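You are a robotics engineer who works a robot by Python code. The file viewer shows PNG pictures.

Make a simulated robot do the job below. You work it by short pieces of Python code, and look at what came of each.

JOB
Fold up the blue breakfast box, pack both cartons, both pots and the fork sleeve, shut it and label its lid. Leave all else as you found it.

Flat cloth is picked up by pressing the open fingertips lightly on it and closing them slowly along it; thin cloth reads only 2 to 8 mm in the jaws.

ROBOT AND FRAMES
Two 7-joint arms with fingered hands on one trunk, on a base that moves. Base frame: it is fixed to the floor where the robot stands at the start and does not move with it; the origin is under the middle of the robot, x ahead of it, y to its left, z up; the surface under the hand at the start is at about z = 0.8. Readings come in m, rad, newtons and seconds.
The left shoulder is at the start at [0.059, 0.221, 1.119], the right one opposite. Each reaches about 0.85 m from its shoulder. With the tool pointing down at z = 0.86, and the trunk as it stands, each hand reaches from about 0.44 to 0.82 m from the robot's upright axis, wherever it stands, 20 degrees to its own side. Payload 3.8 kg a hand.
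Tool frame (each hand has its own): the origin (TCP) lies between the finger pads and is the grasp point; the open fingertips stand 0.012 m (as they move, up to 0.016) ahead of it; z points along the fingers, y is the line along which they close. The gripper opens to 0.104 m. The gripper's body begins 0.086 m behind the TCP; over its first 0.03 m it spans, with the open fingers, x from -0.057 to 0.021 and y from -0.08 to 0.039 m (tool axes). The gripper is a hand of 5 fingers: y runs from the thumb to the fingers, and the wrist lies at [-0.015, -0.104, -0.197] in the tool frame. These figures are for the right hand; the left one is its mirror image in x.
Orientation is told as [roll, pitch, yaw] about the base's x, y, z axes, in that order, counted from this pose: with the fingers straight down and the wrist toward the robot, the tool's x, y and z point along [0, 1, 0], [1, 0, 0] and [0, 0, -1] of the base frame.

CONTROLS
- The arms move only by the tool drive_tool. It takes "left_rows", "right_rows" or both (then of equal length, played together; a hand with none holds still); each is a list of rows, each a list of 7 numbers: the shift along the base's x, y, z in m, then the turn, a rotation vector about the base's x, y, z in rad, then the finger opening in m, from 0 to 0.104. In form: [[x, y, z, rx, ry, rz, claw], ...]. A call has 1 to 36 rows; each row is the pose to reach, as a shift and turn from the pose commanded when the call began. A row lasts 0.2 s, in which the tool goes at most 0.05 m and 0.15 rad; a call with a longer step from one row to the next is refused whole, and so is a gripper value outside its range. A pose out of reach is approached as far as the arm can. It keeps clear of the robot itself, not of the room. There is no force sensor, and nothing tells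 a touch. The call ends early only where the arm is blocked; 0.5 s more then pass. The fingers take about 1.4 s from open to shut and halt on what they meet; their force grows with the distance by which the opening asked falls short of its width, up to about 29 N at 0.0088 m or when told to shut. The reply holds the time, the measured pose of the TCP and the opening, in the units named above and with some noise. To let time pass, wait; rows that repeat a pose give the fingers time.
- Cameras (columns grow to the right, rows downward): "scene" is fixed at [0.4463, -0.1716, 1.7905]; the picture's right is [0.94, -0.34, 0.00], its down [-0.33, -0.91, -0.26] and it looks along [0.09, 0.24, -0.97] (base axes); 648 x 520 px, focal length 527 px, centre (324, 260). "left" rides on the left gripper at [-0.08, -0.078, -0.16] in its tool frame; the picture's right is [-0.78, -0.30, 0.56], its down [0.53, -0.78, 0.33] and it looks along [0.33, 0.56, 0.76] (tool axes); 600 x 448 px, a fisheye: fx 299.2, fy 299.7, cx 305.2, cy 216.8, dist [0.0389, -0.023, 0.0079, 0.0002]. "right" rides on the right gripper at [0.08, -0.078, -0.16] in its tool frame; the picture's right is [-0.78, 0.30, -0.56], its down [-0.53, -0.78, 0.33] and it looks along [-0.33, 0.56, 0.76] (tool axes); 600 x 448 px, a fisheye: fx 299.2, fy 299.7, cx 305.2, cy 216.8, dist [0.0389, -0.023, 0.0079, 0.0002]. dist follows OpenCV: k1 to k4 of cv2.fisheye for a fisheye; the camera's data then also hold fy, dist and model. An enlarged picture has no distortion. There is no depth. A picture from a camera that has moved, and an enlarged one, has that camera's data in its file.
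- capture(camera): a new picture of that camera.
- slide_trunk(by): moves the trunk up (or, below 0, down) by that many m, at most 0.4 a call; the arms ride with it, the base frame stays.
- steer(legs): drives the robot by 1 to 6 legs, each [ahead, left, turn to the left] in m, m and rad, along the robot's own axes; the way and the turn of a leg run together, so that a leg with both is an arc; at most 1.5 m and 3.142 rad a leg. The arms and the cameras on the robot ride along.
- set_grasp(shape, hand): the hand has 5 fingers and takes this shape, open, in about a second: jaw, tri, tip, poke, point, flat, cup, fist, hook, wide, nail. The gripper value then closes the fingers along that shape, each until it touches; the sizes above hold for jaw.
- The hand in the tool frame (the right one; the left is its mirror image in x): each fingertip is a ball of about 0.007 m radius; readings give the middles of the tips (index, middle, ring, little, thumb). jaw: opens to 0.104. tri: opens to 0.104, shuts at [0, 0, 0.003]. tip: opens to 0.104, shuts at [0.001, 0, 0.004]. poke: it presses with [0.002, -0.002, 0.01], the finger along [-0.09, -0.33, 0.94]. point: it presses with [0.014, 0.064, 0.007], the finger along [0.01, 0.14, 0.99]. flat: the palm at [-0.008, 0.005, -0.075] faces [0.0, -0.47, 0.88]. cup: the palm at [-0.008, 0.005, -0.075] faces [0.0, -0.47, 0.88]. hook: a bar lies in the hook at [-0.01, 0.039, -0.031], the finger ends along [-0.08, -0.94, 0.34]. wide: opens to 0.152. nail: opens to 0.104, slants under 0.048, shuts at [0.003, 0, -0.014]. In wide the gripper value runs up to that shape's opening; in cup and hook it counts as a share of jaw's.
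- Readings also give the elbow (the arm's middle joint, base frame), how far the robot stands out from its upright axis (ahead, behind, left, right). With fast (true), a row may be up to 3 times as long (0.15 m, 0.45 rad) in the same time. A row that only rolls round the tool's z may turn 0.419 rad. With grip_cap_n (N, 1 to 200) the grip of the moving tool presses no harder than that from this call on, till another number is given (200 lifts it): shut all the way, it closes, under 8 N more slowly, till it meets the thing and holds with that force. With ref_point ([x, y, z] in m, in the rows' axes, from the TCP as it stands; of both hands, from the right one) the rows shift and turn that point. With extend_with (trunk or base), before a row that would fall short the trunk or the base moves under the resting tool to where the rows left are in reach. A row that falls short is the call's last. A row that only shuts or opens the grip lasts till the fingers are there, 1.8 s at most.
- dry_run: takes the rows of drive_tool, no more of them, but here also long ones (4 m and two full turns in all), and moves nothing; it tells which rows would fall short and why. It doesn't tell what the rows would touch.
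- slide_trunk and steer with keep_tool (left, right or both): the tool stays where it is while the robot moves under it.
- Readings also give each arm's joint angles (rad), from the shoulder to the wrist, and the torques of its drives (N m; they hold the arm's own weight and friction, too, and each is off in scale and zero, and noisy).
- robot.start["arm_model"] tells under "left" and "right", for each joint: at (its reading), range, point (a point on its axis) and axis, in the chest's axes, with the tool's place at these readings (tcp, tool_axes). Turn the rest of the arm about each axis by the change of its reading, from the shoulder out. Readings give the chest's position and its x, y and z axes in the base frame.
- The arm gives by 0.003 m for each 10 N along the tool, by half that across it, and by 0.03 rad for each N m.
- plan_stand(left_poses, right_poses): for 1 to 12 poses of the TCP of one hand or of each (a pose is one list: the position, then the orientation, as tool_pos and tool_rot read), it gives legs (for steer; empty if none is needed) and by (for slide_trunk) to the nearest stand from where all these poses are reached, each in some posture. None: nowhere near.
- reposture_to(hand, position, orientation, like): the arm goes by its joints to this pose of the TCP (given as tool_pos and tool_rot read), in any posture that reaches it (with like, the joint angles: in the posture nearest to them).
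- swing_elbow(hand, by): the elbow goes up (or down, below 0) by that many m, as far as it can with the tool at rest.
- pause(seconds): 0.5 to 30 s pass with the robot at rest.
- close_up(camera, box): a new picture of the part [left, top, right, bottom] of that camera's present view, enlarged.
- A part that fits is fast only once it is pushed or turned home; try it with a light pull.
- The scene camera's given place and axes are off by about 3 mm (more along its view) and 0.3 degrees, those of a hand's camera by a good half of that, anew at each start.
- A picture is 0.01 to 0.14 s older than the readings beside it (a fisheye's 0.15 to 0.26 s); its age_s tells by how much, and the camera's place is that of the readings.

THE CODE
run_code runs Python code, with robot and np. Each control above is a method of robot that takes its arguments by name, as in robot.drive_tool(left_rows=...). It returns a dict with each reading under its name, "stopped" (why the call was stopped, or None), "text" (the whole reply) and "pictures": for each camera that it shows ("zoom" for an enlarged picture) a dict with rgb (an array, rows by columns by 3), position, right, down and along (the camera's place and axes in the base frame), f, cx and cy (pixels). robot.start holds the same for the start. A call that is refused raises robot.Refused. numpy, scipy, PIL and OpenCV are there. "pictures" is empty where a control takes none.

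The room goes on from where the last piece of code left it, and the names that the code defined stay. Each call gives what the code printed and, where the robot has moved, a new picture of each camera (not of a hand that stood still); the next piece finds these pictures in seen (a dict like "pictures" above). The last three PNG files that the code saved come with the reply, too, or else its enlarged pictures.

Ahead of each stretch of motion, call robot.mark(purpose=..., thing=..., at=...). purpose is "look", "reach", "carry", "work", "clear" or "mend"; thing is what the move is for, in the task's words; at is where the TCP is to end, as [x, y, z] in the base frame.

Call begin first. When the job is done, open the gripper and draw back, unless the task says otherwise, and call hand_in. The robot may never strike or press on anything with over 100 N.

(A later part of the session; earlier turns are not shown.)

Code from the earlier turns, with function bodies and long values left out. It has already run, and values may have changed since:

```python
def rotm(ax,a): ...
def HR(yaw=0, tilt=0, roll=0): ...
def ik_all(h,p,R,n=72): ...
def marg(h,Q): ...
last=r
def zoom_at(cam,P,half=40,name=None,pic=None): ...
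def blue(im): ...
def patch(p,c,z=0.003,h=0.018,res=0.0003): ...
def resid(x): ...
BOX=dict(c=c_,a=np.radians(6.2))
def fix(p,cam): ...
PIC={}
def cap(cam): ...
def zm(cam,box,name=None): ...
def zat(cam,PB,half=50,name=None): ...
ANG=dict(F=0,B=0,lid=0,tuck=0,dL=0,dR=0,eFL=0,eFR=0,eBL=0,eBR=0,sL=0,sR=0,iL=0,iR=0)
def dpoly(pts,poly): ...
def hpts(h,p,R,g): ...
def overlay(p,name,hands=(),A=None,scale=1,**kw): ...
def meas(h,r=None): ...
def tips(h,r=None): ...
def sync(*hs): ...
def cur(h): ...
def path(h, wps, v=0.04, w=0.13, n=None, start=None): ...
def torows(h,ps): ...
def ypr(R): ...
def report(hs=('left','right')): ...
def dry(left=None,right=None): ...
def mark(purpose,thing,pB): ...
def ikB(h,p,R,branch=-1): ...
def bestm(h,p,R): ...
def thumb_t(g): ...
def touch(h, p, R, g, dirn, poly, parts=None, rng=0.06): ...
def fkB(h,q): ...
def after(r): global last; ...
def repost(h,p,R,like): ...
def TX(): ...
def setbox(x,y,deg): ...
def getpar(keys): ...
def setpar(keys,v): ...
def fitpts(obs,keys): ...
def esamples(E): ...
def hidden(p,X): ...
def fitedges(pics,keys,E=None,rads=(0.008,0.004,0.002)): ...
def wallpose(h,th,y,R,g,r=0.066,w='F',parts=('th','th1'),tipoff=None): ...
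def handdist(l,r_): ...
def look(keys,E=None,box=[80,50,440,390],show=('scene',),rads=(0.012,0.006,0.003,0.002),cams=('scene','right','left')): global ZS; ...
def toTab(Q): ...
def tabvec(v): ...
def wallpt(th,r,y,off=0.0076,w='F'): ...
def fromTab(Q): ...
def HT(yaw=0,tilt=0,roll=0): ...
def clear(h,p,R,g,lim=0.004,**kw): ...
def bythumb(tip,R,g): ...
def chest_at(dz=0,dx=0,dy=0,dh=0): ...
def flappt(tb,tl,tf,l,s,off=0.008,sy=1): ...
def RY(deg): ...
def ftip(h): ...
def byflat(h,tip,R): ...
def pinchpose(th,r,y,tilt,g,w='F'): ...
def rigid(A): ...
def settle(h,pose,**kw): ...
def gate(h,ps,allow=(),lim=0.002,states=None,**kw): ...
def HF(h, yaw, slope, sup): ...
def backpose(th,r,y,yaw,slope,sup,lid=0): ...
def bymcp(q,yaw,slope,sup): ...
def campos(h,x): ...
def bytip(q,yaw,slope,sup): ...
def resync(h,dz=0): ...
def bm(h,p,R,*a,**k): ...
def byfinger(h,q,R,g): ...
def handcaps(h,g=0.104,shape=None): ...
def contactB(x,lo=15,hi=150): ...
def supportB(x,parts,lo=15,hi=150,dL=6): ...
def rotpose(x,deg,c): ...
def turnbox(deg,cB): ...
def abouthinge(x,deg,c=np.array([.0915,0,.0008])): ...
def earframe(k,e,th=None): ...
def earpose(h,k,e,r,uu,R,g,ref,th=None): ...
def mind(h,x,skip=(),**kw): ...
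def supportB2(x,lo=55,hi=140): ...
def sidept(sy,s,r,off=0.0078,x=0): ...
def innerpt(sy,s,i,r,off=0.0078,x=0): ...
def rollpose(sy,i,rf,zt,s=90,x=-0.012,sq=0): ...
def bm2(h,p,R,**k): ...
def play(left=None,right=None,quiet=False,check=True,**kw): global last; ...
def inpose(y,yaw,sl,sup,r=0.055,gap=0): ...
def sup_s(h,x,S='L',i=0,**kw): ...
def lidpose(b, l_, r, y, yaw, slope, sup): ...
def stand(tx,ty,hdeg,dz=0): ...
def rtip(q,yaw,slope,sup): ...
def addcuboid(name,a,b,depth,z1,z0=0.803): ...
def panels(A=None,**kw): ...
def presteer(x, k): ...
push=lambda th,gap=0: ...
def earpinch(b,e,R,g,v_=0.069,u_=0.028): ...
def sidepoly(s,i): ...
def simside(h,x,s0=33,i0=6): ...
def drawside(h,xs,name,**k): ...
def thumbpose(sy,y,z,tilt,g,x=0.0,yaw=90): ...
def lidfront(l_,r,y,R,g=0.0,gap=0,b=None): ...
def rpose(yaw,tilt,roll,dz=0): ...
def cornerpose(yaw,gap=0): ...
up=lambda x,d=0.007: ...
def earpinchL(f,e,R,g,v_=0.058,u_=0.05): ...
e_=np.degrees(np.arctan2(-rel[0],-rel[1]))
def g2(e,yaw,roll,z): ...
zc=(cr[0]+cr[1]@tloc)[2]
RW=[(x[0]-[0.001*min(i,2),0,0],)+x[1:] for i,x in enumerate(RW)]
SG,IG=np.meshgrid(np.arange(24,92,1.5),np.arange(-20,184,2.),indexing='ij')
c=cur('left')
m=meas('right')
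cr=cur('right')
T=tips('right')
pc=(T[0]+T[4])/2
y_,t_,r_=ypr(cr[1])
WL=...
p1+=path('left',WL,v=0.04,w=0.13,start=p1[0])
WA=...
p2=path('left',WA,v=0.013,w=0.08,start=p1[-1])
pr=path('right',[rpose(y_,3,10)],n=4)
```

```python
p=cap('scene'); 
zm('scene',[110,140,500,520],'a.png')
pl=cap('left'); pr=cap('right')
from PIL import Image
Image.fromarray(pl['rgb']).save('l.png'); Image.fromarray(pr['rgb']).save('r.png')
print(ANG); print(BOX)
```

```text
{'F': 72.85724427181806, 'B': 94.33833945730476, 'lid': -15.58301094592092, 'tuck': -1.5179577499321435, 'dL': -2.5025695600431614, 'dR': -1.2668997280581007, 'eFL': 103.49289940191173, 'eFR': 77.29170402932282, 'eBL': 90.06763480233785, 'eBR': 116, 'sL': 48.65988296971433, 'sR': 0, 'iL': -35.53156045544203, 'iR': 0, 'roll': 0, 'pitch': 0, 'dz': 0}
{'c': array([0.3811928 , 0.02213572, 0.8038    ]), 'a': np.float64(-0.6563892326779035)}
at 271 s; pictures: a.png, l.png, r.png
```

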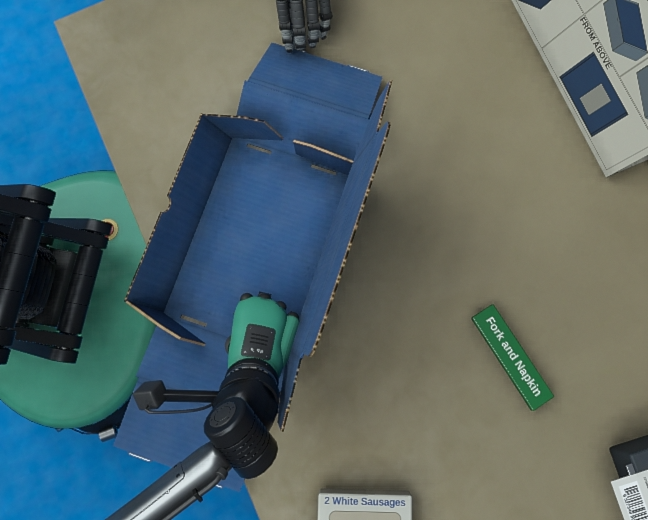

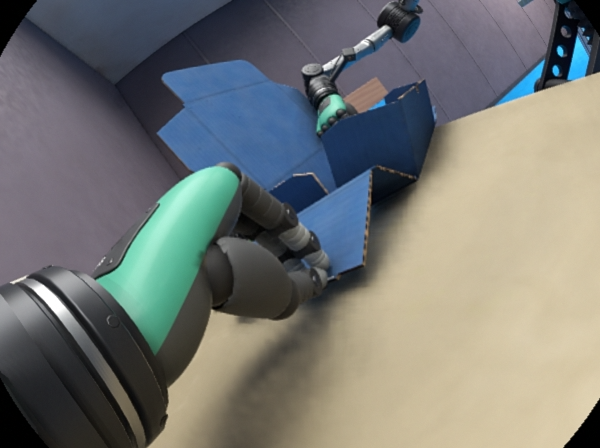

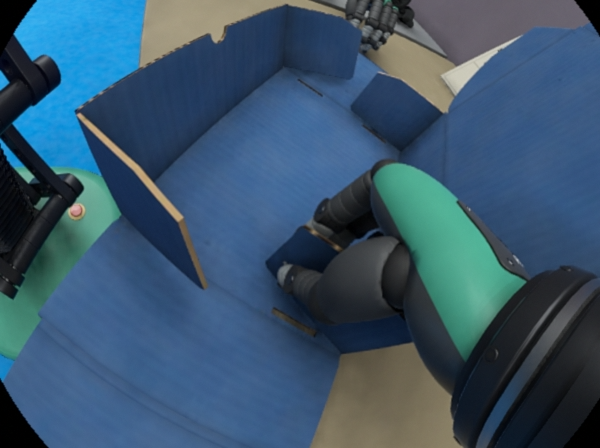

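```python
P=panels()
for k,v in P.items(): print(k, np.round(np.array(v),3).tolist())
zm('left',[230,130,450,310],'a.png')
zm('scene',[200,130,380,280],'b.png')
```

```text
base [[-0.092, -0.133, 0.001], [0.092, -0.133, 0.001], [0.092, 0.133, 0.001], [-0.092, 0.133, 0.001]]
F [[-0.092, -0.13, 0.001], [-0.116, -0.13, 0.079], [-0.116, 0.13, 0.079], [-0.092, 0.13, 0.001]]
eFL [[-0.092, 0.13, 0.004], [-0.015, 0.111, 0.027], [-0.013, 0.11, 0.032], [-0.03, 0.11, 0.088], [-0.055, 0.115, 0.091], [-0.115, 0.13, 0.077]]
eFR [[-0.092, -0.13, 0.004], [-0.015, -0.148, 0.028], [-0.012, -0.149, 0.033], [-0.03, -0.149, 0.088], [-0.055, -0.144, 0.092], [-0.115, -0.13, 0.077]]
B [[0.092, -0.13, 0.001], [0.085, -0.13, 0.083], [0.085, 0.13, 0.083], [0.092, 0.13, 0.001]]
eBL [[0.091, 0.13, 0.004], [0.009, 0.13, -0.002], [0.004, 0.13, 0.001], [-0.0, 0.13, 0.059], [0.023, 0.13, 0.072], [0.085, 0.13, 0.081]]
eBR [[0.091, -0.13, 0.004], [0.017, -0.094, -0.002], [0.013, -0.092, 0.002], [0.009, -0.092, 0.06], [0.029, -0.102, 0.072], [0.085, -0.13, 0.081]]
lid [[0.085, -0.122, 0.083], [0.12, -0.122, 0.258], [0.12, 0.122, 0.258], [0.085, 0.122, 0.083]]
dL [[0.086, 0.122, 0.085], [0.087, 0.134, 0.087], [0.088, 0.146, 0.093], [0.091, 0.158, 0.103], [0.094, 0.171, 0.117], [0.098, 0.183, 0.135], [0.104, 0.196, 0.158], [0.117, 0.196, 0.225], [0.119, 0.122, 0.251]]
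dR [[0.086, -0.122, 0.085], [0.087, -0.134, 0.087], [0.088, -0.146, 0.093], [0.09, -0.158, 0.103], [0.093, -0.171, 0.118], [0.097, -0.183, 0.135], [0.102, -0.196, 0.159], [0.115, -0.196, 0.225], [0.119, -0.122, 0.251]]
tuck [[0.12, -0.117, 0.258], [0.132, -0.117, 0.311], [0.136, -0.11, 0.326], [0.137, -0.095, 0.332], [0.137, 0.095, 0.332], [0.136, 0.11, 0.326], [0.132, 0.117, 0.311], [0.12, 0.117, 0.258]]
sL [[-0.092, 0.133, 0.001], [-0.092, 0.188, 0.063], [0.092, 0.188, 0.063], [0.092, 0.133, 0.001]]
iL [[-0.089, 0.193, 0.067], [-0.086, 0.272, 0.085], [0.086, 0.272, 0.085], [0.089, 0.193, 0.067]]
sR [[-0.092, -0.133, 0.001], [-0.092, -0.217, 0.001], [0.092, -0.217, 0.001], [0.092, -0.133, 0.001]]
iR [[-0.089, -0.223, 0.001], [-0.086, -0.303, 0.001], [0.086, -0.303, 0.001], [0.089, -0.223, 0.001]]
sausT [[0.179, -0.267, 0.044], [0.289, -0.237, 0.044], [0.311, -0.314, 0.044], [0.201, -0.344, 0.044]]
saus0 [[0.179, -0.267, -0.001], [0.289, -0.237, -0.001], [0.289, -0.237, 0.044], [0.179, -0.267, 0.044]]
saus1 [[0.289, -0.237, -0.001], [0.311, -0.314, -0.001], [0.311, -0.314, 0.044], [0.289, -0.237, 0.044]]
saus2 [[0.311, -0.314, -0.001], [0.201, -0.344, -0.001], [0.201, -0.344, 0.044], [0.311, -0.314, 0.044]]
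saus3 [[0.201, -0.344, -0.001], [0.179, -0.267, -0.001], [0.179, -0.267, 0.044], [0.201, -0.344, 0.044]]
at 271 s; pictures: a.png, b.png
```

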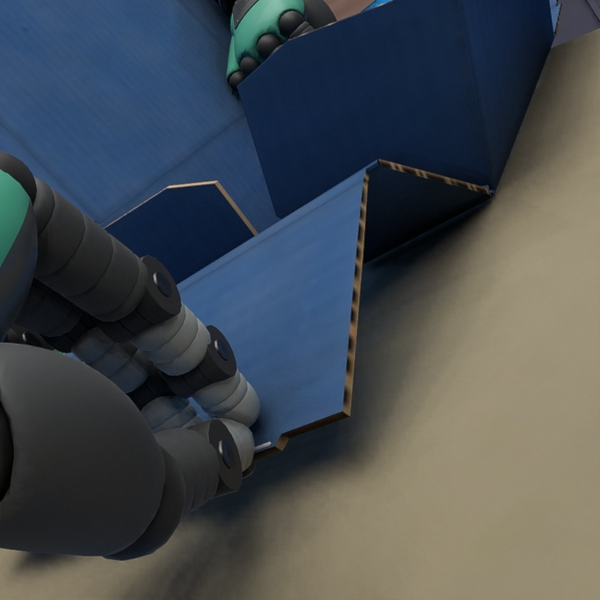

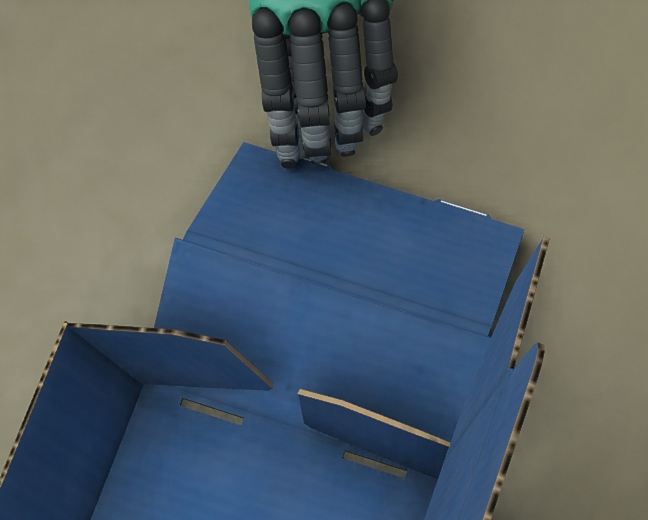

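```python
zl=zm('left',[230,130,450,310]); zs=zm('scene',[200,130,380,280]); zs2=zm('scene',[110,140,500,520])
obs=[(zs,175,238,('sL',1)),(zs,243,143,('iL',1)),(zs,524,230,('iL',2)),(zs,489,336,('sL',2)),(zs,66,322,('F',2)),(zs,143,385,('base',3)),(zs,225,341,('eFL',4)),(zs,272,387,('eFL',3)),(zs,299,391,('eBL',3)),(zs,547,238,('dL',7)),(zs,212,411,(-.048,.126,0)),(zs,375,464,(.048,.126,0)),
(zl,378,161,('sL',1)),(zl,493,193,('base',3)),(zl,349,415,('iL',1)),(zs2,126,301,('F',1)),(zs2,194,321,(-.048,-.126,0)),(zs2,205,345,('eFR',3)),(zs2,283,430,('dR',7))]
ANG.update(sL=33,iL=-60)
fitpts(obs,['x','y','a','F','sL','iL','eFL','eBL','eFR','lid'])
look(['x','y','a','F','B','sL','iL','eFL','eBL','eFR','lid'],box=[110,140,500,520],show=('scene','left','right'),rads=(0.003,0.002))
report(); print(tips('left').round(3))
```

```text
{'x': np.float64(384.6), 'y': np.float64(16.6), 'a': np.float64(-37.7), 'F': np.float64(81.1), 'sL': np.float64(29.0), 'iL': np.float64(-55.9), 'eFL': np.float64(85.7), 'eBL': np.float64(84.5), 'eFR': np.float64(79.7), 'lid': np.float64(-16.4)} res mm [ 1.5  1.3  0.9  3.2 14.3  4.1 10.8 11.5  4.7  4.6  1.1  1.3  1.6  6.3  0.6 14.7  0.5  8.4  5.2]
{'x': 384.5, 'y': 16.2, 'a': -37.8, 'F': 75.7, 'B': 94.0, 'sL': 29.4, 'iL': -55.2, 'eFL': 85.7, 'eBL': 82.8, 'eFR': 77.6, 'lid': -14.4} n 385 med mm 0.84
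left p [-0.052   0.2903  0.0197] err [-1.8  2.2 -1.1] ypr [-69.8  45.3   0.2] g 0.0 q [0.688, 0.803, -0.187, 0.684, 2.169, -1.826, -1.834] tq [11.27, 8.69, 4.03, 5.04, 1.28, -0.06, -0.06]
right p [ 0.026  -0.1046  0.0289] err [ 3.7 -0.9  6. ] ypr [96.1  3.1  9.1] g 0.0 q [1.321, 0.548, -1.347, 1.393, 1.852, -1.119, -0.834] tq [10.6, -1.96, 4.12, 1.79, 0.6, 0.05, 0.13]
[[-0.056  0.283  0.019]
 [-0.04   0.29   0.019]
 [-0.025  0.3    0.019]
 [-0.014  0.312  0.03 ]
 [-0.053  0.292  0.014]]
at 271 s; pictures: o0.png, o1.png, o2.png
```

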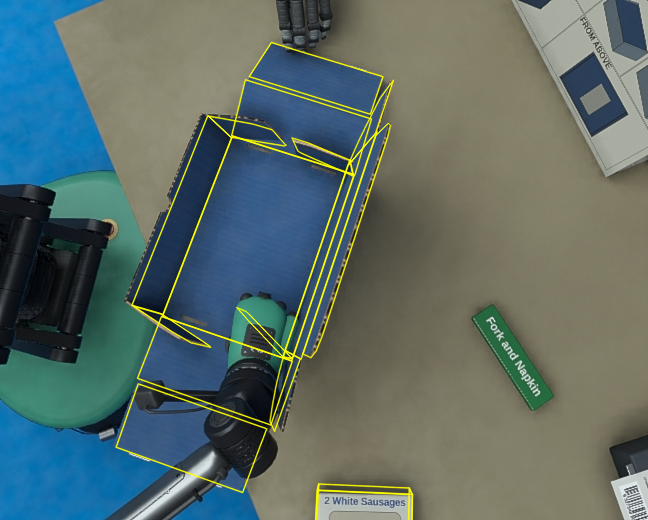

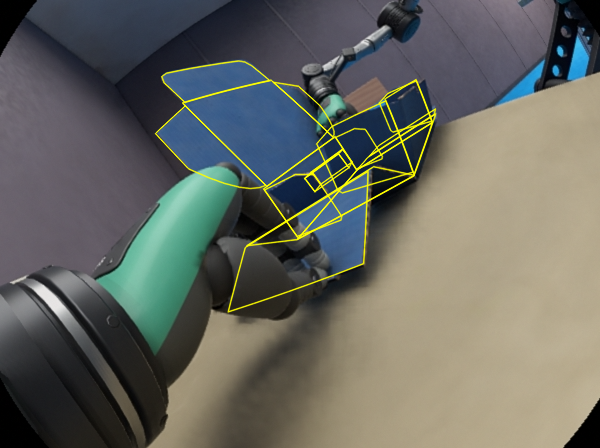

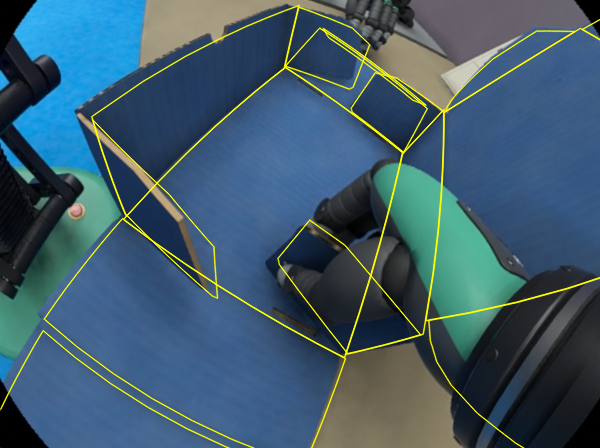

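```python
obs=[(zs,175,238,('sL',1)),(zs,243,143,('iL',1)),(zs,524,230,('iL',2)),(zs,489,336,('sL',2)),(zs,66,322,('F',2)),(zs,143,385,('base',3)),(zs,225,341,('eFL',3)),(zs,272,387,('eFL',2)),(zs,299,391,('eBL',3)),(zs,547,238,('dL',7)),(zs,212,411,(-.048,.126,0)),(zs,375,464,(.048,.126,0)),
(zl,378,161,('sL',1)),(zl,493,193,('base',3)),(zl,349,415,('iL',1)),(zs2,126,301,('F',1)),(zs2,194,321,(-.048,-.126,0)),(zs2,205,345,('eFR',2)),(zs2,283,430,('dR',7))]
fitpts(obs,['x','y','a','F','sL','iL','eFL','eBL','eFR','lid'])
look(['x','y','a','F','B','sL','iL','eFL','eBL','eFR','lid'],box=[110,140,500,520],show=('scene','left','right'),rads=(0.003,0.002))
print(np.round(panels()['iL'],4)); print(toTab(panels()['base']).round(3))
```

```text
{'x': np.float64(385.3), 'y': np.float64(16.2), 'a': np.float64(-37.6), 'F': np.float64(68.4), 'sL': np.float64(29.0), 'iL': np.float64(-56.0), 'eFL': np.float64(82.6), 'eBL': np.float64(84.8), 'eFR': np.float64(77.3), 'lid': np.float64(-15.6)} res mm [1.3 1.4 1.1 3.5 1.1 3.8 1.  0.9 4.1 4.2 1.1 0.9 1.7 6.5 0.7 2.4 1.6 2.2 4.5]
{'x': 384.4, 'y': 17.0, 'a': -37.9, 'F': 67.4, 'B': 93.5, 'sL': 29.9, 'iL': -56.2, 'eFL': 83.9, 'eBL': 83.6, 'eFR': 78.9, 'lid': -13.8} n 466 med mm 0.85
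[[-0.089   0.2114  0.0426]
 [-0.086   0.2836  0.0069]
 [ 0.086   0.2836  0.0069]
 [ 0.089   0.2114  0.0426]]
[[-0.138 -0.204  0.001]
 [-0.007 -0.331  0.001]
 [ 0.178 -0.14   0.001]
 [ 0.046 -0.013  0.001]]
at 271 s; pictures: o0.png, o1.png, o2.png
```

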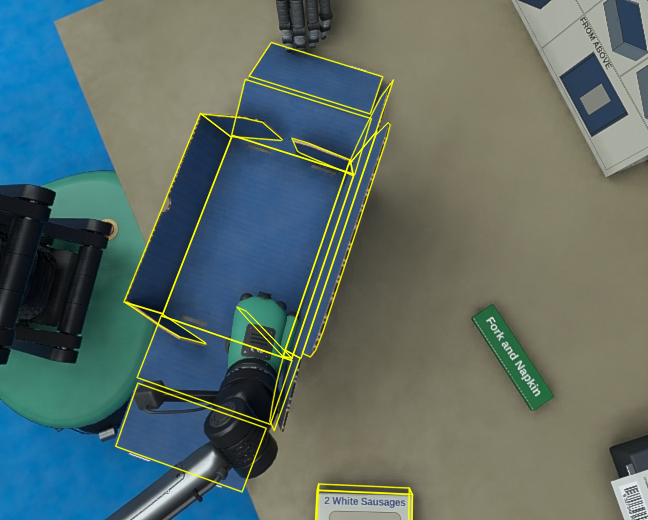

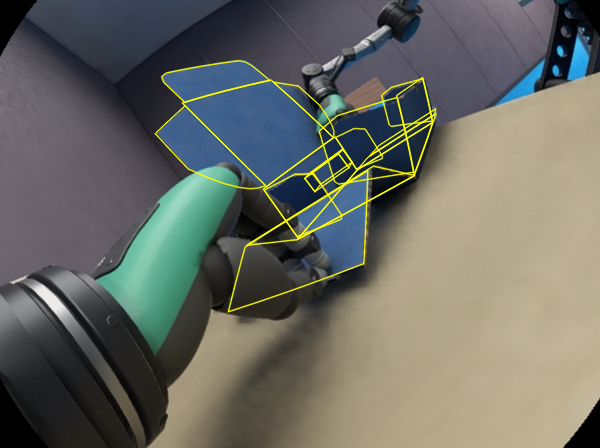

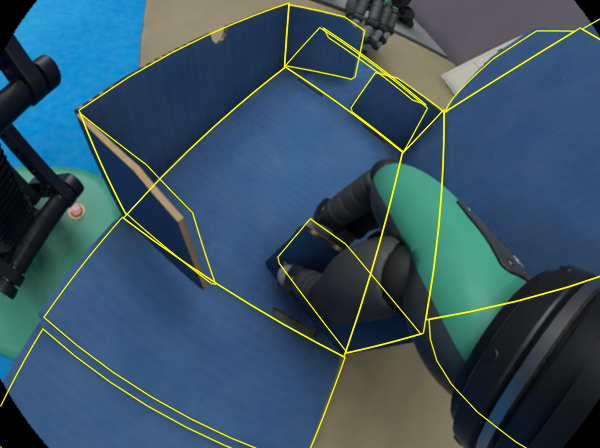

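```python
G=list(globals().keys()); print(G[-70:])
print(last['robot x, y, heading']); 
for k in G[-45:]:
    v=globals()[k]
    if isinstance(v,np.ndarray) and v.shape==(3,3): print(k,ypr(v))
    if isinstance(v,list) and len(v) and isinstance(v[0],tuple) and len(v[0])>=3 and isinstance(v[0][1],np.ndarray) and v[0][1].shape==(3,3):
        print(k,len(v),[(np.round(x[0],3).tolist(),ypr(x[1]).tolist(),round(x[2],3)) for x in (v if len(v)<9 else [v[0],v[-1]])])
```

```text
['LP', 'rT', 'stand', 'ty', 'h_', 'Z', 'LPIN', 'beak', 'ro', 'j', 'EPR', 'rtip', 'XS', 'G2', 'tx', 'EXTRA', 'addcuboid', '_panels1', 'SS', 'leg', 'ST', 'presteer', 'LUP', 'RUP', 'lp', 'R_', 'push', 'earpinch', 'GS', 'T', 'pc', 'v_', 'u_', 'sidepoly', 'SG', 'IG', 'SP_', 'simside', 'drawside', 'thumbpose', 'WP', 'cr', 'WA', 'RS2', 'WB', 'pa', 'WA1', 'Z1', 'Z2', 'L', 'S_', 'f_', 'lidfront', 'LB', 'tloc', 'rpose', 'cornerpose', 'ROT', 'up', 'y_', 't_', 'earpinchL', 'AR', 'rel', 'e_', 'g2', 'zc', 'RW', 'dis', 'zl']
[-0.0859, 0.1779, -0.521]
R_ [49.6 -5.7 50.2]
WP 5 [([-0.007, 0.242, 0.03], [-80.0, 45.0, 0.0], 0.0), ([0.002, 0.202, 0.048], [-84.0, 50.0, -0.0], 0.0), ([0.005, 0.167, 0.071], [-86.0, 56.0, 0.0], 0.012), ([0.007, 0.14, 0.087], [-88.0, 58.0, -0.0], 0.034), ([0.009, 0.123, 0.096], [-88.0, 55.0, 0.0], 0.054)]
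WA 5 [([-0.011, 0.262, 0.022], [-78.0, 45.0, 0.0], 0.0), ([0.003, 0.237, 0.046], [-82.0, 51.0, 0.0], 0.006), ([0.013, 0.223, 0.078], [-86.0, 57.0, -0.0], 0.028), ([0.016, 0.21, 0.094], [-87.0, 58.0, 0.0], 0.04), ([0.015, 0.159, 0.096], [-88.0, 58.0, -0.0], 0.043)]
WB 5 [([0.008, 0.122, 0.089], [-90.0, 42.9, 0.0], np.float64(0.041)), ([0.008, 0.118, 0.083], [-90.0, 32.0, -0.0], np.float64(0.042)), ([0.008, 0.116, 0.07], [-90.0, 16.5, 0.0], np.float64(0.039)), ([0.008, 0.12, 0.056], [-90.0, 3.6, 0.0], np.float64(0.026)), ([0.008, 0.129, 0.047], [-90.0, -6.6, 0.0], np.float64(0.007))]
pa 13 [([0.008, 0.207, 0.057], [-85.4, 52.9, -0.0], 0.008), ([0.008, 0.128, 0.095], [-88.0, 58.0, 0.0], 0.044)]
WA1 4 [([0.009, 0.22, 0.069], [-86.0, 56.0, 0.0], 0.02), ([0.009, 0.22, 0.093], [-87.0, 58.0, 0.0], 0.04), ([0.008, 0.192, 0.096], [-88.0, 58.0, -0.0], 0.042), ([0.008, 0.159, 0.096], [-88.0, 58.0, -0.0], 0.043)]
LB 3 [([0.033, 0.065, 0.211], [-40.0, 58.0, -0.0], 0.04), ([0.092, 0.066, 0.213], [-38.0, 52.0, 0.0], 0.04), ([0.135, 0.066, 0.201], [-36.0, 45.0, -0.0], 0.04)]
AR 3 [([-0.046, 0.132, 0.066], [-88.0, 4.0, -2.0], 0.0), ([-0.038, 0.128, 0.059], [-90.0, 4.0, -4.0], 0.0), ([-0.032, 0.127, 0.052], [-91.0, 4.0, -6.0], 0.0)]
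RW 5 [([0.027, -0.114, 0.029], [96.0, 3.0, 8.5], 0.0), ([0.028, -0.107, 0.029], [95.0, 3.0, 7.0], 0.0), ([0.03, -0.099, 0.029], [94.0, 3.0, 5.0], 0.0), ([0.03, -0.099, 0.026], [94.0, 3.0, 5.0], 0.0), ([0.03, -0.099, 0.023], [94.0, 3.0, 5.0], 0.0)]
at 271 s; pictures: none, as the robot has not moved
```

```python
c=cur('left'); print(c[0],ypr(c[1]))
Rp=HR(-84,8,0); pp=earpinchL(67.4,84,Rp,0.04); print(pp[0])
W=[(np.array([-0.052,0.300,0.055]),HR(-70,43),0.0),(np.array([-0.054,0.29,0.115]),HR(-72,36),0.01),(np.array([-0.056,0.22,0.15]),HR(-78,22),0.03),(pp[0]+[0,0.004,0.06],Rp,0.04)]
pa=path('left',W,v=0.03)
print([mind('left',x,sL=36,iL=-5) for x in pa])
print([handdist(x,cur('right'))[0] for x in pa[-3:]])
mark('mend','front wall of the breakfast box',pp[0])
play(left=pa)
look(['x','y','a','F','B','eFL','eBL','eFR','lid'],box=[110,140,500,520],show=(),rads=(0.004,0.002))
zm('scene',[200,130,380,280],'a.png'); Image.fromarray(PIC['left']['rgb']).save('l.png')
```

```text
[-0.05004102  0.28750191  0.02077817] [-70.  45.   0.]
[-0.05750555  0.13647788  0.07209834]
[(0.015, 'iL/idx1'), (0.012, 'iL/idx'), (0.001, 'iL/idx'), (0.017, 'iL/idx'), (0.021, 'iL/th'), (0.036, 'iL/th'), (0.051, 'iL/th'), (0.05, 'eFL/idx'), (0.037, 'eFL/idx'), (0.034, 'eFL/th')]
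[np.float64(0.234), np.float64(0.199), np.float64(0.181)]
t 273.8 rows 10
left p [-0.0581  0.1388  0.1332] err [-0.5 -1.7  1.1] ypr [-84.    8.1   0.1] g 0.0369 q [0.761, 0.995, -0.396, 1.731, 1.869, -1.59, -1.098] tq [10.27, 7.51, 7.94, 2.94, 0.78, 0.58, -0.13]
{'x': 382.7, 'y': 19.6, 'a': -38.2, 'F': 69.8, 'B': 93.0, 'eFL': 83.2, 'eBL': 84.7, 'eFR': 77.9, 'lid': -13.5} n 406 med mm 0.69
at 274 s; pictures: scene, left, a.png, l.png
```

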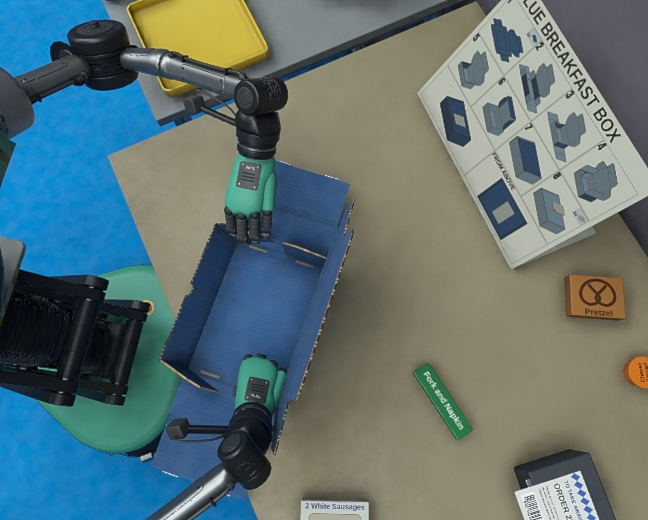

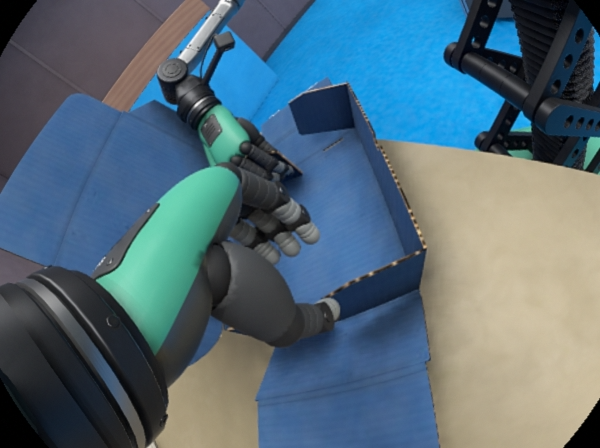

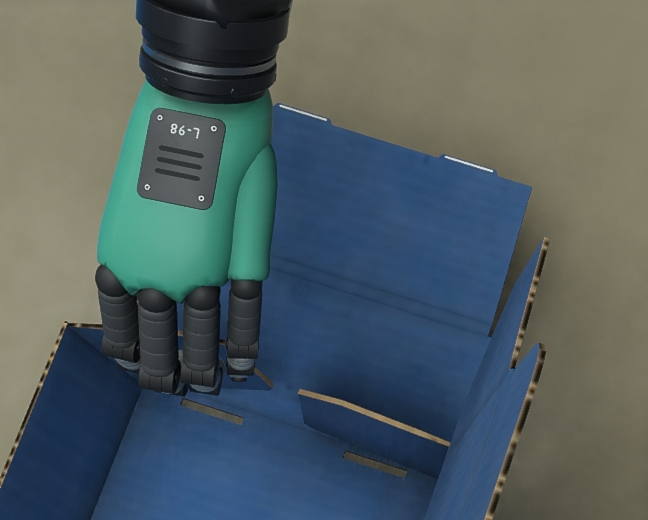

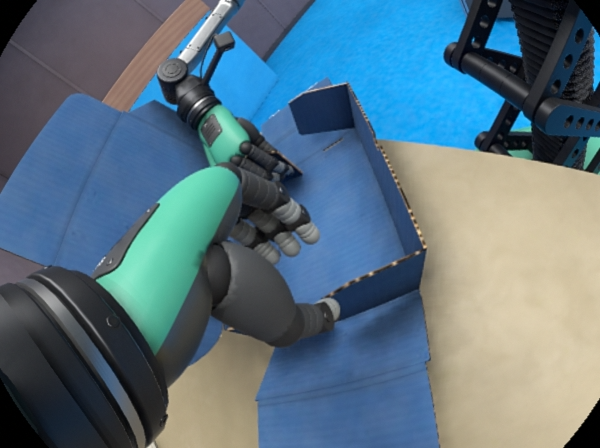

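```python
zs=zm('scene',[200,130,380,280]); pl=PIC['left']
obs=[(zs,531,186,('iL',2)),(zs,489,336,('sL',2)),(pl,428,360,('sL',1)),(pl,258,400,('sL',2))]
ANG.update(sL=30,iL=-15)
fitpts(obs,['sL','iL'])
look(['x','y','a','F','B','sL','iL','eFL','eBL','eFR','lid'],box=[110,140,500,520],show=('scene','left','right'),rads=(0.003,0.002))
print(panels()['iL'].round(3))
```

```text
{'sL': np.float64(30.8), 'iL': np.float64(-27.7)} res mm [1.3 1.9 2.1 4.1]
{'x': 381.6, 'y': 17.8, 'a': -38.2, 'F': 69.7, 'B': 93.4, 'sL': 29.9, 'iL': -21.9, 'eFL': 81.1, 'eBL': 83.1, 'eFR': 79.2, 'lid': -14.0} n 466 med mm 0.64
[[-0.089  0.211  0.044]
 [-0.086  0.291  0.056]
 [ 0.086  0.291  0.056]
 [ 0.089  0.211  0.044]]
at 274 s; pictures: o0.png, o1.png, o2.png
```

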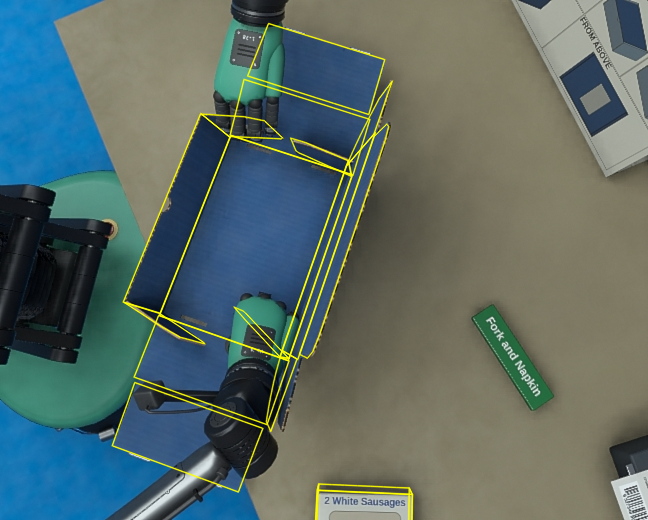

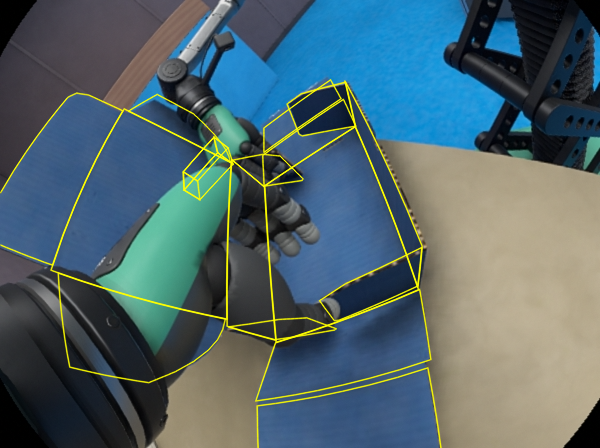

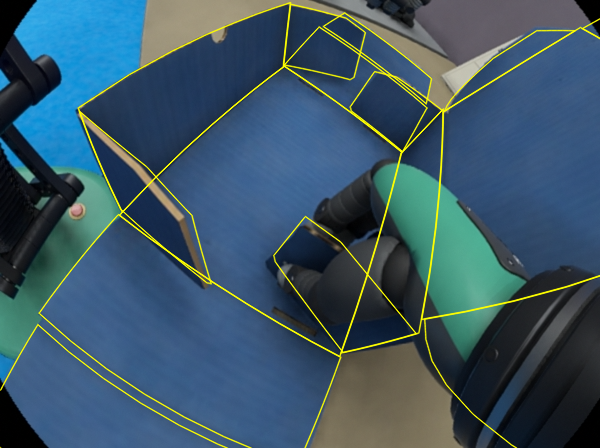

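```python
ANG.update(F=69,eFL=83,iL=-25)
p0=earpinchL(69,83,HR(-84,6,7),0.036)
pa=path('left',[p0],v=0.025)
print([mind('left',x) for x in pa])
pa+=[(p0[0],p0[1],0.0)]
mark('mend','front wall of the breakfast box',p0[0])
play(left=pa)
cR=cur('right'); cB=np.r_[meas('right')[0][:2],0]
L=[];Rr=[]
ts=[0.08,0.25,0.45,0.65,0.85,1.0]
for t in ts:
    x=earpinchL(69+21*t,83+7*t,HR(-84-7*t,6-2*t,7-15*t),0.0)
    L.append(rotpose(x,6*t,cB)); Rr.append(rotpose(cR,5*t,cB))
print(np.round([x[0] for x in L],3))
dry(left=L,right=Rr)
Image.fromarray(cap('left')['rgb']).save('l.png')
```

```text
[(0.028, 'eFL/th'), (0.017, 'eFL/idx'), (0.016, 'eFL/idx'), (0.016, 'eFL/idx')]
t 276.7 rows 5
left p [-0.0554  0.1384  0.0703] err [ 0.7  1.1 -0.8] ypr [-84.1   5.7   7.1] g 0.0 q [0.572, 1.058, -0.394, 1.822, 1.787, -1.368, -1.237] tq [9.61, 7.73, 7.83, 3.02, 0.87, 0.54, -0.09]
[[-0.056  0.136  0.07 ]
 [-0.056  0.133  0.068]
 [-0.056  0.13   0.064]
 [-0.056  0.127  0.061]
 [-0.057  0.124  0.057]
 [-0.057  0.122  0.054]]
6 every row is in reach
left fingertips at the last pose, as now bent (base frame): [[0.404, 0.15, 0.854], [0.419, 0.14, 0.853], [0.434, 0.132, 0.853], [0.448, 0.124, 0.863], [0.417, 0.156, 0.854]]
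right fingertips at the last pose, as now bent (base frame): [[0.336, -0.071, 0.825], [0.348, -0.082, 0.824], [0.361, -0.095, 0.824], [0.379, -0.098, 0.833], [0.332, -0.083, 0.826]]
at 277 s; pictures: scene, left, l.png
```

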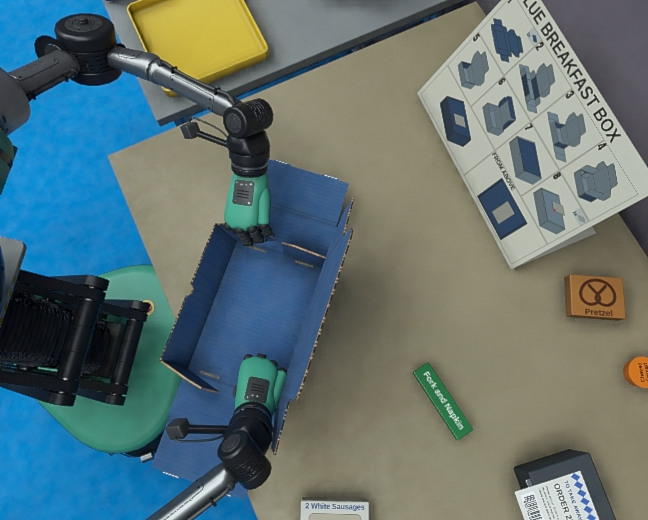

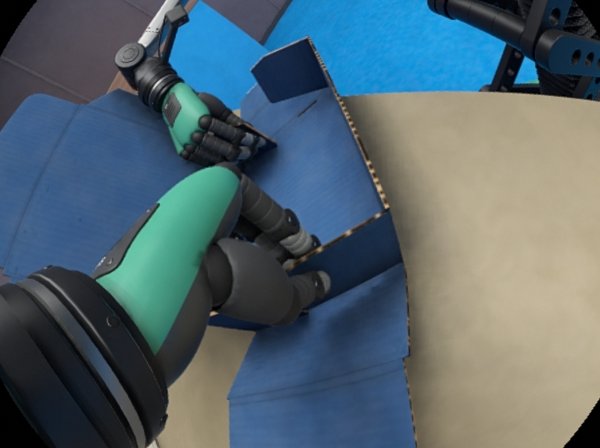

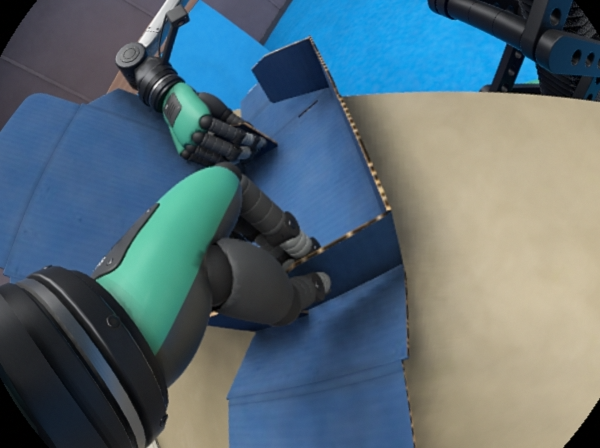

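```python
mark('mend','front wall of the breakfast box',L[-1][0])
play(left=L,right=Rr)
turnbox(6,cB); ANG.update(F=90,eFL=90)
look(['x','y','a','F','B','sL','iL','eFL','eBL','eFR','lid'],box=[110,140,500,520],show=('scene','left','right'),rads=(0.006,0.003,0.002))
report()
```

```text
t 279.0 rows 6
left p [-0.0576  0.1228  0.056 ] err [-0.4  0.5  2.2] ypr [-85.2   4.   -7.8] g 0.0 q [0.775, 0.89, -0.559, 1.618, 1.754, -1.607, -1.121] tq [10.68, 4.51, 6.25, 3.58, 0.88, 0.53, -0.03]
right p [ 0.0291 -0.1054  0.0284] err [ 2.9 -2.   5.5] ypr [101.3   3.1   9.2] g 0.0 q [1.34, 0.513, -1.361, 1.333, 1.901, -1.175, -0.934] tq [10.76, -2.01, 4.44, 1.42, 0.6, 0.12, 0.2]
{'x': 372.8, 'y': 22.8, 'a': -32.8, 'F': 88.1, 'B': 94.6, 'sL': 31.2, 'iL': -24.7, 'eFL': 89.1, 'eBL': 83.1, 'eFR': 78.6, 'lid': -15.5} n 369 med mm 0.8
left p [-0.0357  0.1283  0.056 ] err [-0.4  0.5  2.2] ypr [-90.6   4.   -7.8] g 0.0 q [0.775, 0.89, -0.559, 1.618, 1.754, -1.607, -1.121] tq [10.68, 4.51, 6.25, 3.58, 0.88, 0.53, -0.03]
right p [ 0.0291 -0.1071  0.0284] err [ 2.7 -2.3  5.5] ypr [95.9  3.1  9.2] g 0.0 q [1.34, 0.513, -1.361, 1.333, 1.901, -1.175, -0.934] tq [10.76, -2.01, 4.44, 1.42, 0.6, 0.12, 0.2]
at 279 s; pictures: scene, right, left, o0.png, o1.png, o2.png
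```

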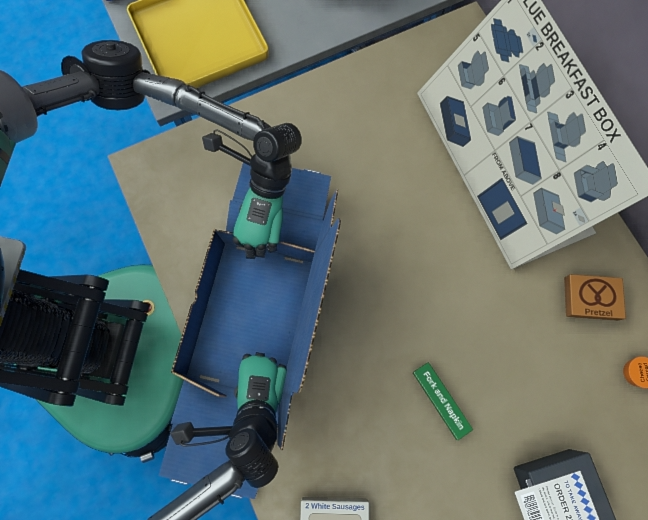

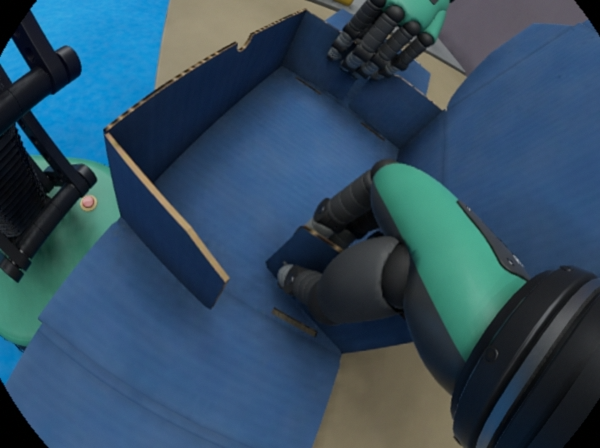

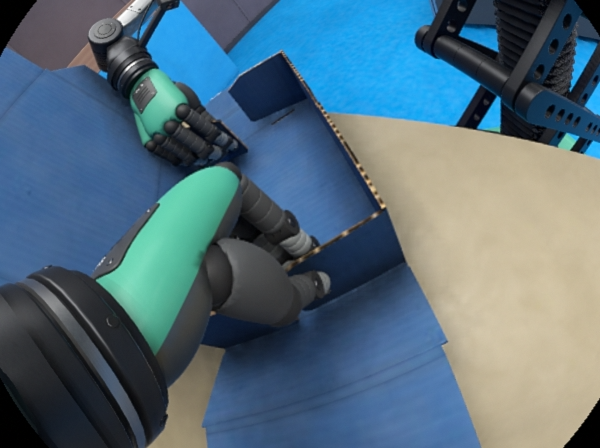

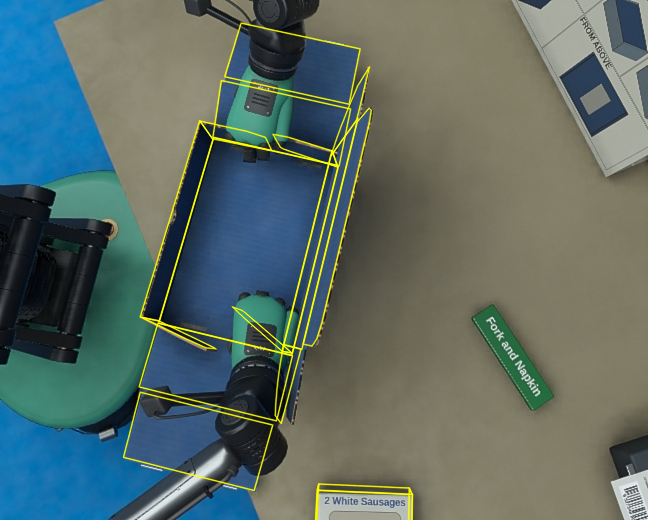

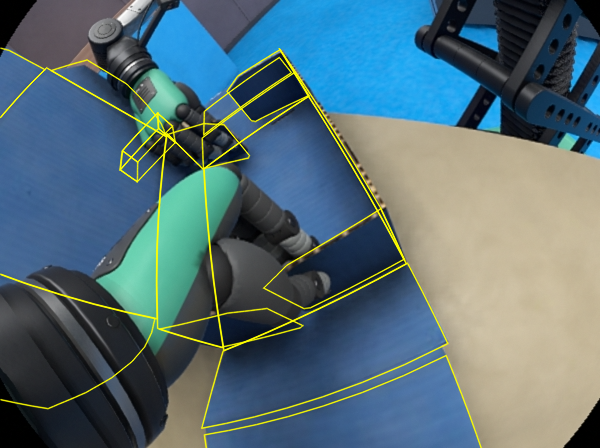

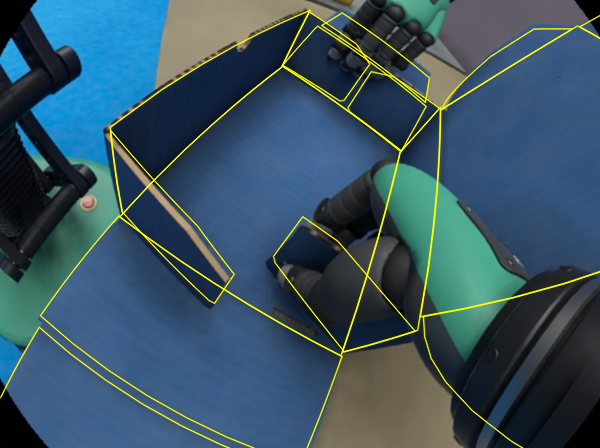

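```python
for n,a,b,r in handcaps('left',0.0): print(n,np.round(a,3),np.round(b,3),r)
def RH(tilt,psi,yaw=-90): return HR(yaw,tilt)@rotm([0,0,1],np.radians(psi))
def profile(R,g=0.0,h='left'):
    N,Q,rr=hpts(h,np.zeros(3),R,g); z0=0.004-(Q[:,2]-rr).min(); low=N[int(np.argmin(Q[:,2]-rr))]
    out=[]
    for z in np.arange(0.02,0.111,0.01):
        d=rr**2-(Q[:,2]+z0-z)**2; m=d>0
        out.append(int(1e3*(Q[m,1]-np.sqrt(d[m])).min()) if m.any() else None)
    return round(z0,3),low,out
for psi in (0,-45,-60,-75,-90,45,60,75,90):
    for tilt in (45,55,65):
        R=RH(tilt,psi); z0,low,o=profile(R); p=np.array([-0.0,0.32,z0])
        print(psi,tilt,z0,low,o,'wrist',(R@[0.015,-0.104,-0.197]).round(2),'m',bm2('left',p,R))
```

```text
idx [-0.006  0.004  0.004] [-0.009  0.029 -0.031] 0.008
idx1 [-0.009  0.029 -0.031] [-0.012  0.028 -0.076] 0.01
mid [0.011 0.004 0.004] [ 0.011  0.031 -0.029] 0.008
mid1 [ 0.011  0.031 -0.029] [ 0.01   0.031 -0.074] 0.01
ring [0.028 0.005 0.   ] [ 0.029  0.033 -0.031] 0.008
ring1 [ 0.029  0.033 -0.031] [ 0.031  0.028 -0.076] 0.01
lit [ 0.043  0.006 -0.012] [ 0.046  0.037 -0.039] 0.008
lit1 [ 0.046  0.037 -0.039] [ 0.049  0.021 -0.08 ] 0.01
th [-0.     0.     0.003] [-0.    -0.015 -0.017] 0.008
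th1 [-0.    -0.015 -0.017] [-0.002 -0.027 -0.047] 0.0105
palm [-0.006 -0.038 -0.112] [-0.006  0.018 -0.083] 0.016
palm [ 0.017 -0.038 -0.112] [ 0.017  0.018 -0.083] 0.016
palm [ 0.04  -0.038 -0.112] [ 0.04   0.018 -0.083] 0.016
neck [ 0.015 -0.05  -0.125] [ 0.015 -0.065 -0.145] 0.035
flange [ 0.015 -0.085 -0.172] [ 0.015 -0.104 -0.197] 0.044
wrist [ 0.015 -0.104 -0.197] [ 0.015 -0.105 -0.198] 0.06
cam [-0.085 -0.087 -0.172] [-0.085 -0.086 -0.171] 0.026
boom [-0.085 -0.087 -0.172] [-0.02  -0.08  -0.165] 0.01
th2 [-0.002 -0.027 -0.049] [-0.003 -0.024 -0.062] 0.015
th2 [-0.003 -0.022 -0.067] [-0.004 -0.02  -0.076] 0.019
0 45 0.014 th [-12, -12, -11, -10, -11, -8, 3, 18, 39, 154] wrist [0.01 0.21 0.07] m -1
0 55 0.036 wrist [180, -8, -13, -10, -6, -4, -4, 0, 13, 34] wrist [0.01 0.22 0.03] m -1
0 65 0.075 wrist [182, 173, 160, 122, 16, -9, -12, -8, -2, 1] wrist [ 0.01  0.22 -0.01] m -1
-45 45 0.024 ring [-13, -14, -11, -9, -6, -4, 5, 13, 24, 44] wrist [-0.06  0.2   0.08] m 0.46
-45 55 0.027 lit [-8, -15, -11, -6, -1, 0, 12, 25, 38, 118] wrist [-0.06  0.21  0.04] m 0.27
-45 65 0.057 wrist [173, 160, 0, -9, -14, -9, -3, 4, 8, 26] wrist [-0.06  0.21  0.01] m -1
-60 45 0.028 lit [-7, -15, -12, -7, -4, -2, 6, 15, 24, 40] wrist [-0.08  0.19  0.09] m 0.61
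-60 55 0.033 lit [-5, -11, -14, -7, -2, 2, 11, 24, 36, 124] wrist [-0.08  0.2   0.06] m 0.52
-60 65 0.04 wrist [1, -8, -13, -12, -3, 5, 11, 30, 50, 142] wrist [-0.08  0.21  0.02] m 0.38
-75 45 0.032 lit [-3, -14, -12, -7, -1, 1, 11, 19, 28, 40] wrist [-0.1   0.17  0.11] m 0.77
-75 55 0.038 lit [0, -7, -15, -9, 0, 5, 14, 28, 39, 60] wrist [-0.1   0.19  0.08] m 0.68
-75 65 0.043 lit [2, -7, -10, -14, -2, 8, 17, 37, 54, 136] wrist [-0.1   0.2   0.05] m 0.56
-90 45 0.034 lit [-2, -13, -13, -5, 3, 9, 18, 26, 34, 45] wrist [-0.1   0.15  0.13] m 0.88
-90 55 0.04 lit [8, -4, -14, -10, 2, 11, 22, 34, 45, 61] wrist [-0.1   0.17  0.1 ] m 0.78
-90 65 0.046 lit [3, -5, -9, -14, -4, 13, 27, 45, 62, 85] wrist [-0.1   0.18  0.07] m 0.7
45 45 0.016 idx [-18, -24, -23, -23, -22, -22, -22, -22, -7, 7] wrist [0.08 0.18 0.09] m -1
45 55 0.031 cam [-5, -12, -16, -21, -18, -17, -14, -12, -11, -7] wrist [0.08 0.2  0.06] m -1
45 65 0.068 cam [182, 180, 178, 164, -9, -13, -14, -17, -12, -9] wrist [0.08 0.21 0.03] m -1
60 45 0.017 idx [-18, -24, -25, -26, -26, -24, -22, -22, -11, 1] wrist [0.1  0.17 0.11] m -1
60 55 0.027 cam [-9, -16, -15, -23, -18, -20, -16, -12, -11, 0] wrist [0.1  0.18 0.08] m -1
60 65 0.063 cam [180, 178, 180, 182, -10, -16, -13, -18, -12, -12] wrist [0.1  0.2  0.05] m -1
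75 45 0.018 idx [-18, -15, -27, -25, -29, -25, -20, -18, -7, 3] wrist [0.1  0.15 0.13] m -1
75 55 0.018 idx [-15, -16, -24, -19, -22, -18, -11, -7, 6, 21] wrist [0.1  0.17 0.1 ] m -1
75 65 0.052 cam [175, 173, -6, -10, -16, -9, -19, -12, -14, -5] wrist [0.1  0.18 0.07] m -1
90 45 0.019 idx [-17, -15, -27, -22, -29, -22, -14, -8, 0, 8] wrist [0.1  0.13 0.15] m -1
90 55 0.019 idx [-14, -16, -23, -18, -22, -16, -5, 3, 16, 28] wrist [0.1  0.15 0.13] m -1
90 65 0.035 cam [-3, -9, -15, -12, -19, -10, -15, -3, 9, 26] wrist [0.1  0.17 0.1 ] m -1
at 279 s; pictures: none, as the robot has not moved
```

```python
for n,a,b,r in handcaps('left',0.07)[:10]: print(n,np.round(a,3),np.round(b,3),r)
def fing_t(g): return np.array([0,0.007+g/2,0.004])
def tpose(q,R,g): return (np.array(q)-R@thumb_t(g),R,g)
def fpose(q,R,g): return (np.array(q)-R@fing_t(g),R,g)
X0=0.012
D0=tpose([0.0,0.322,0.105],RH(38,-25,-72),0.07)
D1=tpose([0.005,0.320,0.022],RH(50,-25,-74),0.075)
D2=tpose([0.008,0.278,0.018],RH(52,-20,-78),0.075)
for x in (D0,D1,D2): print(x[0].round(3),bm2('left',*x[:2]),mind('left',x),profile(x[1],x[2])[:2])
TS=[(45,-12,.06,52,-14,-82,.075),(60,-2,.05,52,-8,-85,.075),(75,8,.043,52,-3,-88,.07),(90,18,.04,52,0,-90,.068),(90,40,.04,52,0,-90,.065),(90,55,.04,50,0,-90,.06)]
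for s,i,r,t,ps_,yw,g in TS:
    x=tpose(innerpt(1,s,i,r,x=X0),RH(t,ps_,yw),g); print(s,i,x[0].round(3),bm2('left',*x[:2]),clear('left',*x,sL=s,iL=i,lim=0.008),handdist(x,cur('right')))
```

```text
idx [-0.006  0.042  0.004] [-0.009  0.051 -0.037] 0.008
idx1 [-0.009  0.051 -0.037] [-0.012  0.028 -0.076] 0.01
mid [0.011 0.042 0.004] [ 0.011  0.055 -0.036] 0.008
mid1 [ 0.011  0.055 -0.036] [ 0.01   0.031 -0.074] 0.01
ring [0.028 0.043 0.   ] [ 0.029  0.055 -0.04 ] 0.008
ring1 [ 0.029  0.055 -0.04 ] [ 0.031  0.028 -0.076] 0.01
lit [ 0.043  0.041 -0.017] [ 0.046  0.057 -0.055] 0.008
lit1 [ 0.046  0.057 -0.055] [ 0.049  0.021 -0.08 ] 0.01
th [-0.    -0.043  0.003] [-0.    -0.046 -0.017] 0.008
th1 [-0.    -0.046 -0.017] [-0.002 -0.042 -0.047] 0.0105
[0.026 0.3   0.131] 0.63 (0.05, 'iL/th') (np.float64(0.038), 'th')
[0.03  0.302 0.056] 0.48 (0.015, 'iL/ring') (np.float64(0.046), 'th')
[0.028 0.258 0.054] 0.46 (0.01, 'iL/th2') (np.float64(0.048), 'th')
45 -12 [0.026 0.228 0.126] 0.41 ['iL/th1 -3'] (np.float64(0.263), 'idx', 'mid1')
60 -2 [0.021 0.186 0.154] 0.44 ['iL/th -1'] (np.float64(0.231), 'idx', 'mid1')
75 8 [0.015 0.145 0.165] 0.41 ['iL/th -1'] (np.float64(0.199), 'mid', 'mid1')
90 18 [0.012 0.104 0.166] 0.44 ['iL/th -1'] (np.float64(0.164), 'mid', 'mid1')
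90 40 [0.012 0.089 0.159] 0.46 ['iL/th -1'] (np.float64(0.148), 'mid', 'palm')
90 55 [0.012 0.08  0.15 ] 0.51 ['iL/th -1'] (np.float64(0.135), 'mid', 'mid1')
at 279 s; pictures: none, as the robot has not moved
```

```python
c=cur('left')
op=(c[0]+[0,0.0,0.0],c[1],0.04)
W=[(c[0]+[-0.001,0.004,0.035],c[1],0.04,0.025),(c[0]+[0,0.008,0.08],HR(-88,6,-5),0.044,0.03),(np.array([-0.015,0.215,0.165]),RH(22,-12,-80),0.056),D0]
pa=[op]+path('left',W,v=0.036,start=op)
print([mind('left',x,F=84,eFL=84) for x in pa])
mark('reach','left side flap of the breakfast box',D0[0])
play(left=pa)
ANG.update(F=83,eFL=84)
look(['x','y','a','F','B','sL','iL','eFL','eBL','eFR','lid'],box=[110,140,500,520],show=('scene','left','right'),rads=(0.006,0.003,0.002))
print(panels()['iL'].round(3))
```

```text
[(0.01, 'eFL/th'), (0.012, 'eFL/th'), (0.015, 'eFL/th'), (0.035, 'eFL/th'), (0.053, 'eFL/th'), (0.066, 'eFL/idx'), (0.066, 'dL/lit1'), (0.061, 'dL/lit1'), (0.063, 'dL/lit'), (0.067, 'dL/ring'), (0.055, 'iL/th'), (0.05, 'iL/th')]
t 283.3 rows 12
left p [0.026  0.2984 0.1309] err [-0.2 -1.8 -0.5] ypr [-41.3  33.9 -18.4] g 0.0667 q [0.463, 1.037, -0.047, 1.251, 2.229, -1.34, -1.105] tq [9.24, 12.68, 7.27, 3.84, 1.07, 0.4, -0.07]
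{'x': 372.6, 'y': 22.8, 'a': -32.5, 'F': 84.6, 'B': 92.9, 'sL': 32.0, 'iL': -23.2, 'eFL': 81.0, 'eBL': 83.7, 'eFR': 78.7, 'lid': -13.3} n 572 med mm 0.85
[[-0.089  0.209  0.047]
 [-0.086  0.289  0.059]
 [ 0.086  0.289  0.059]
 [ 0.089  0.209  0.047]]
at 283 s; pictures: scene, left, o0.png, o1.png, o2.png
```

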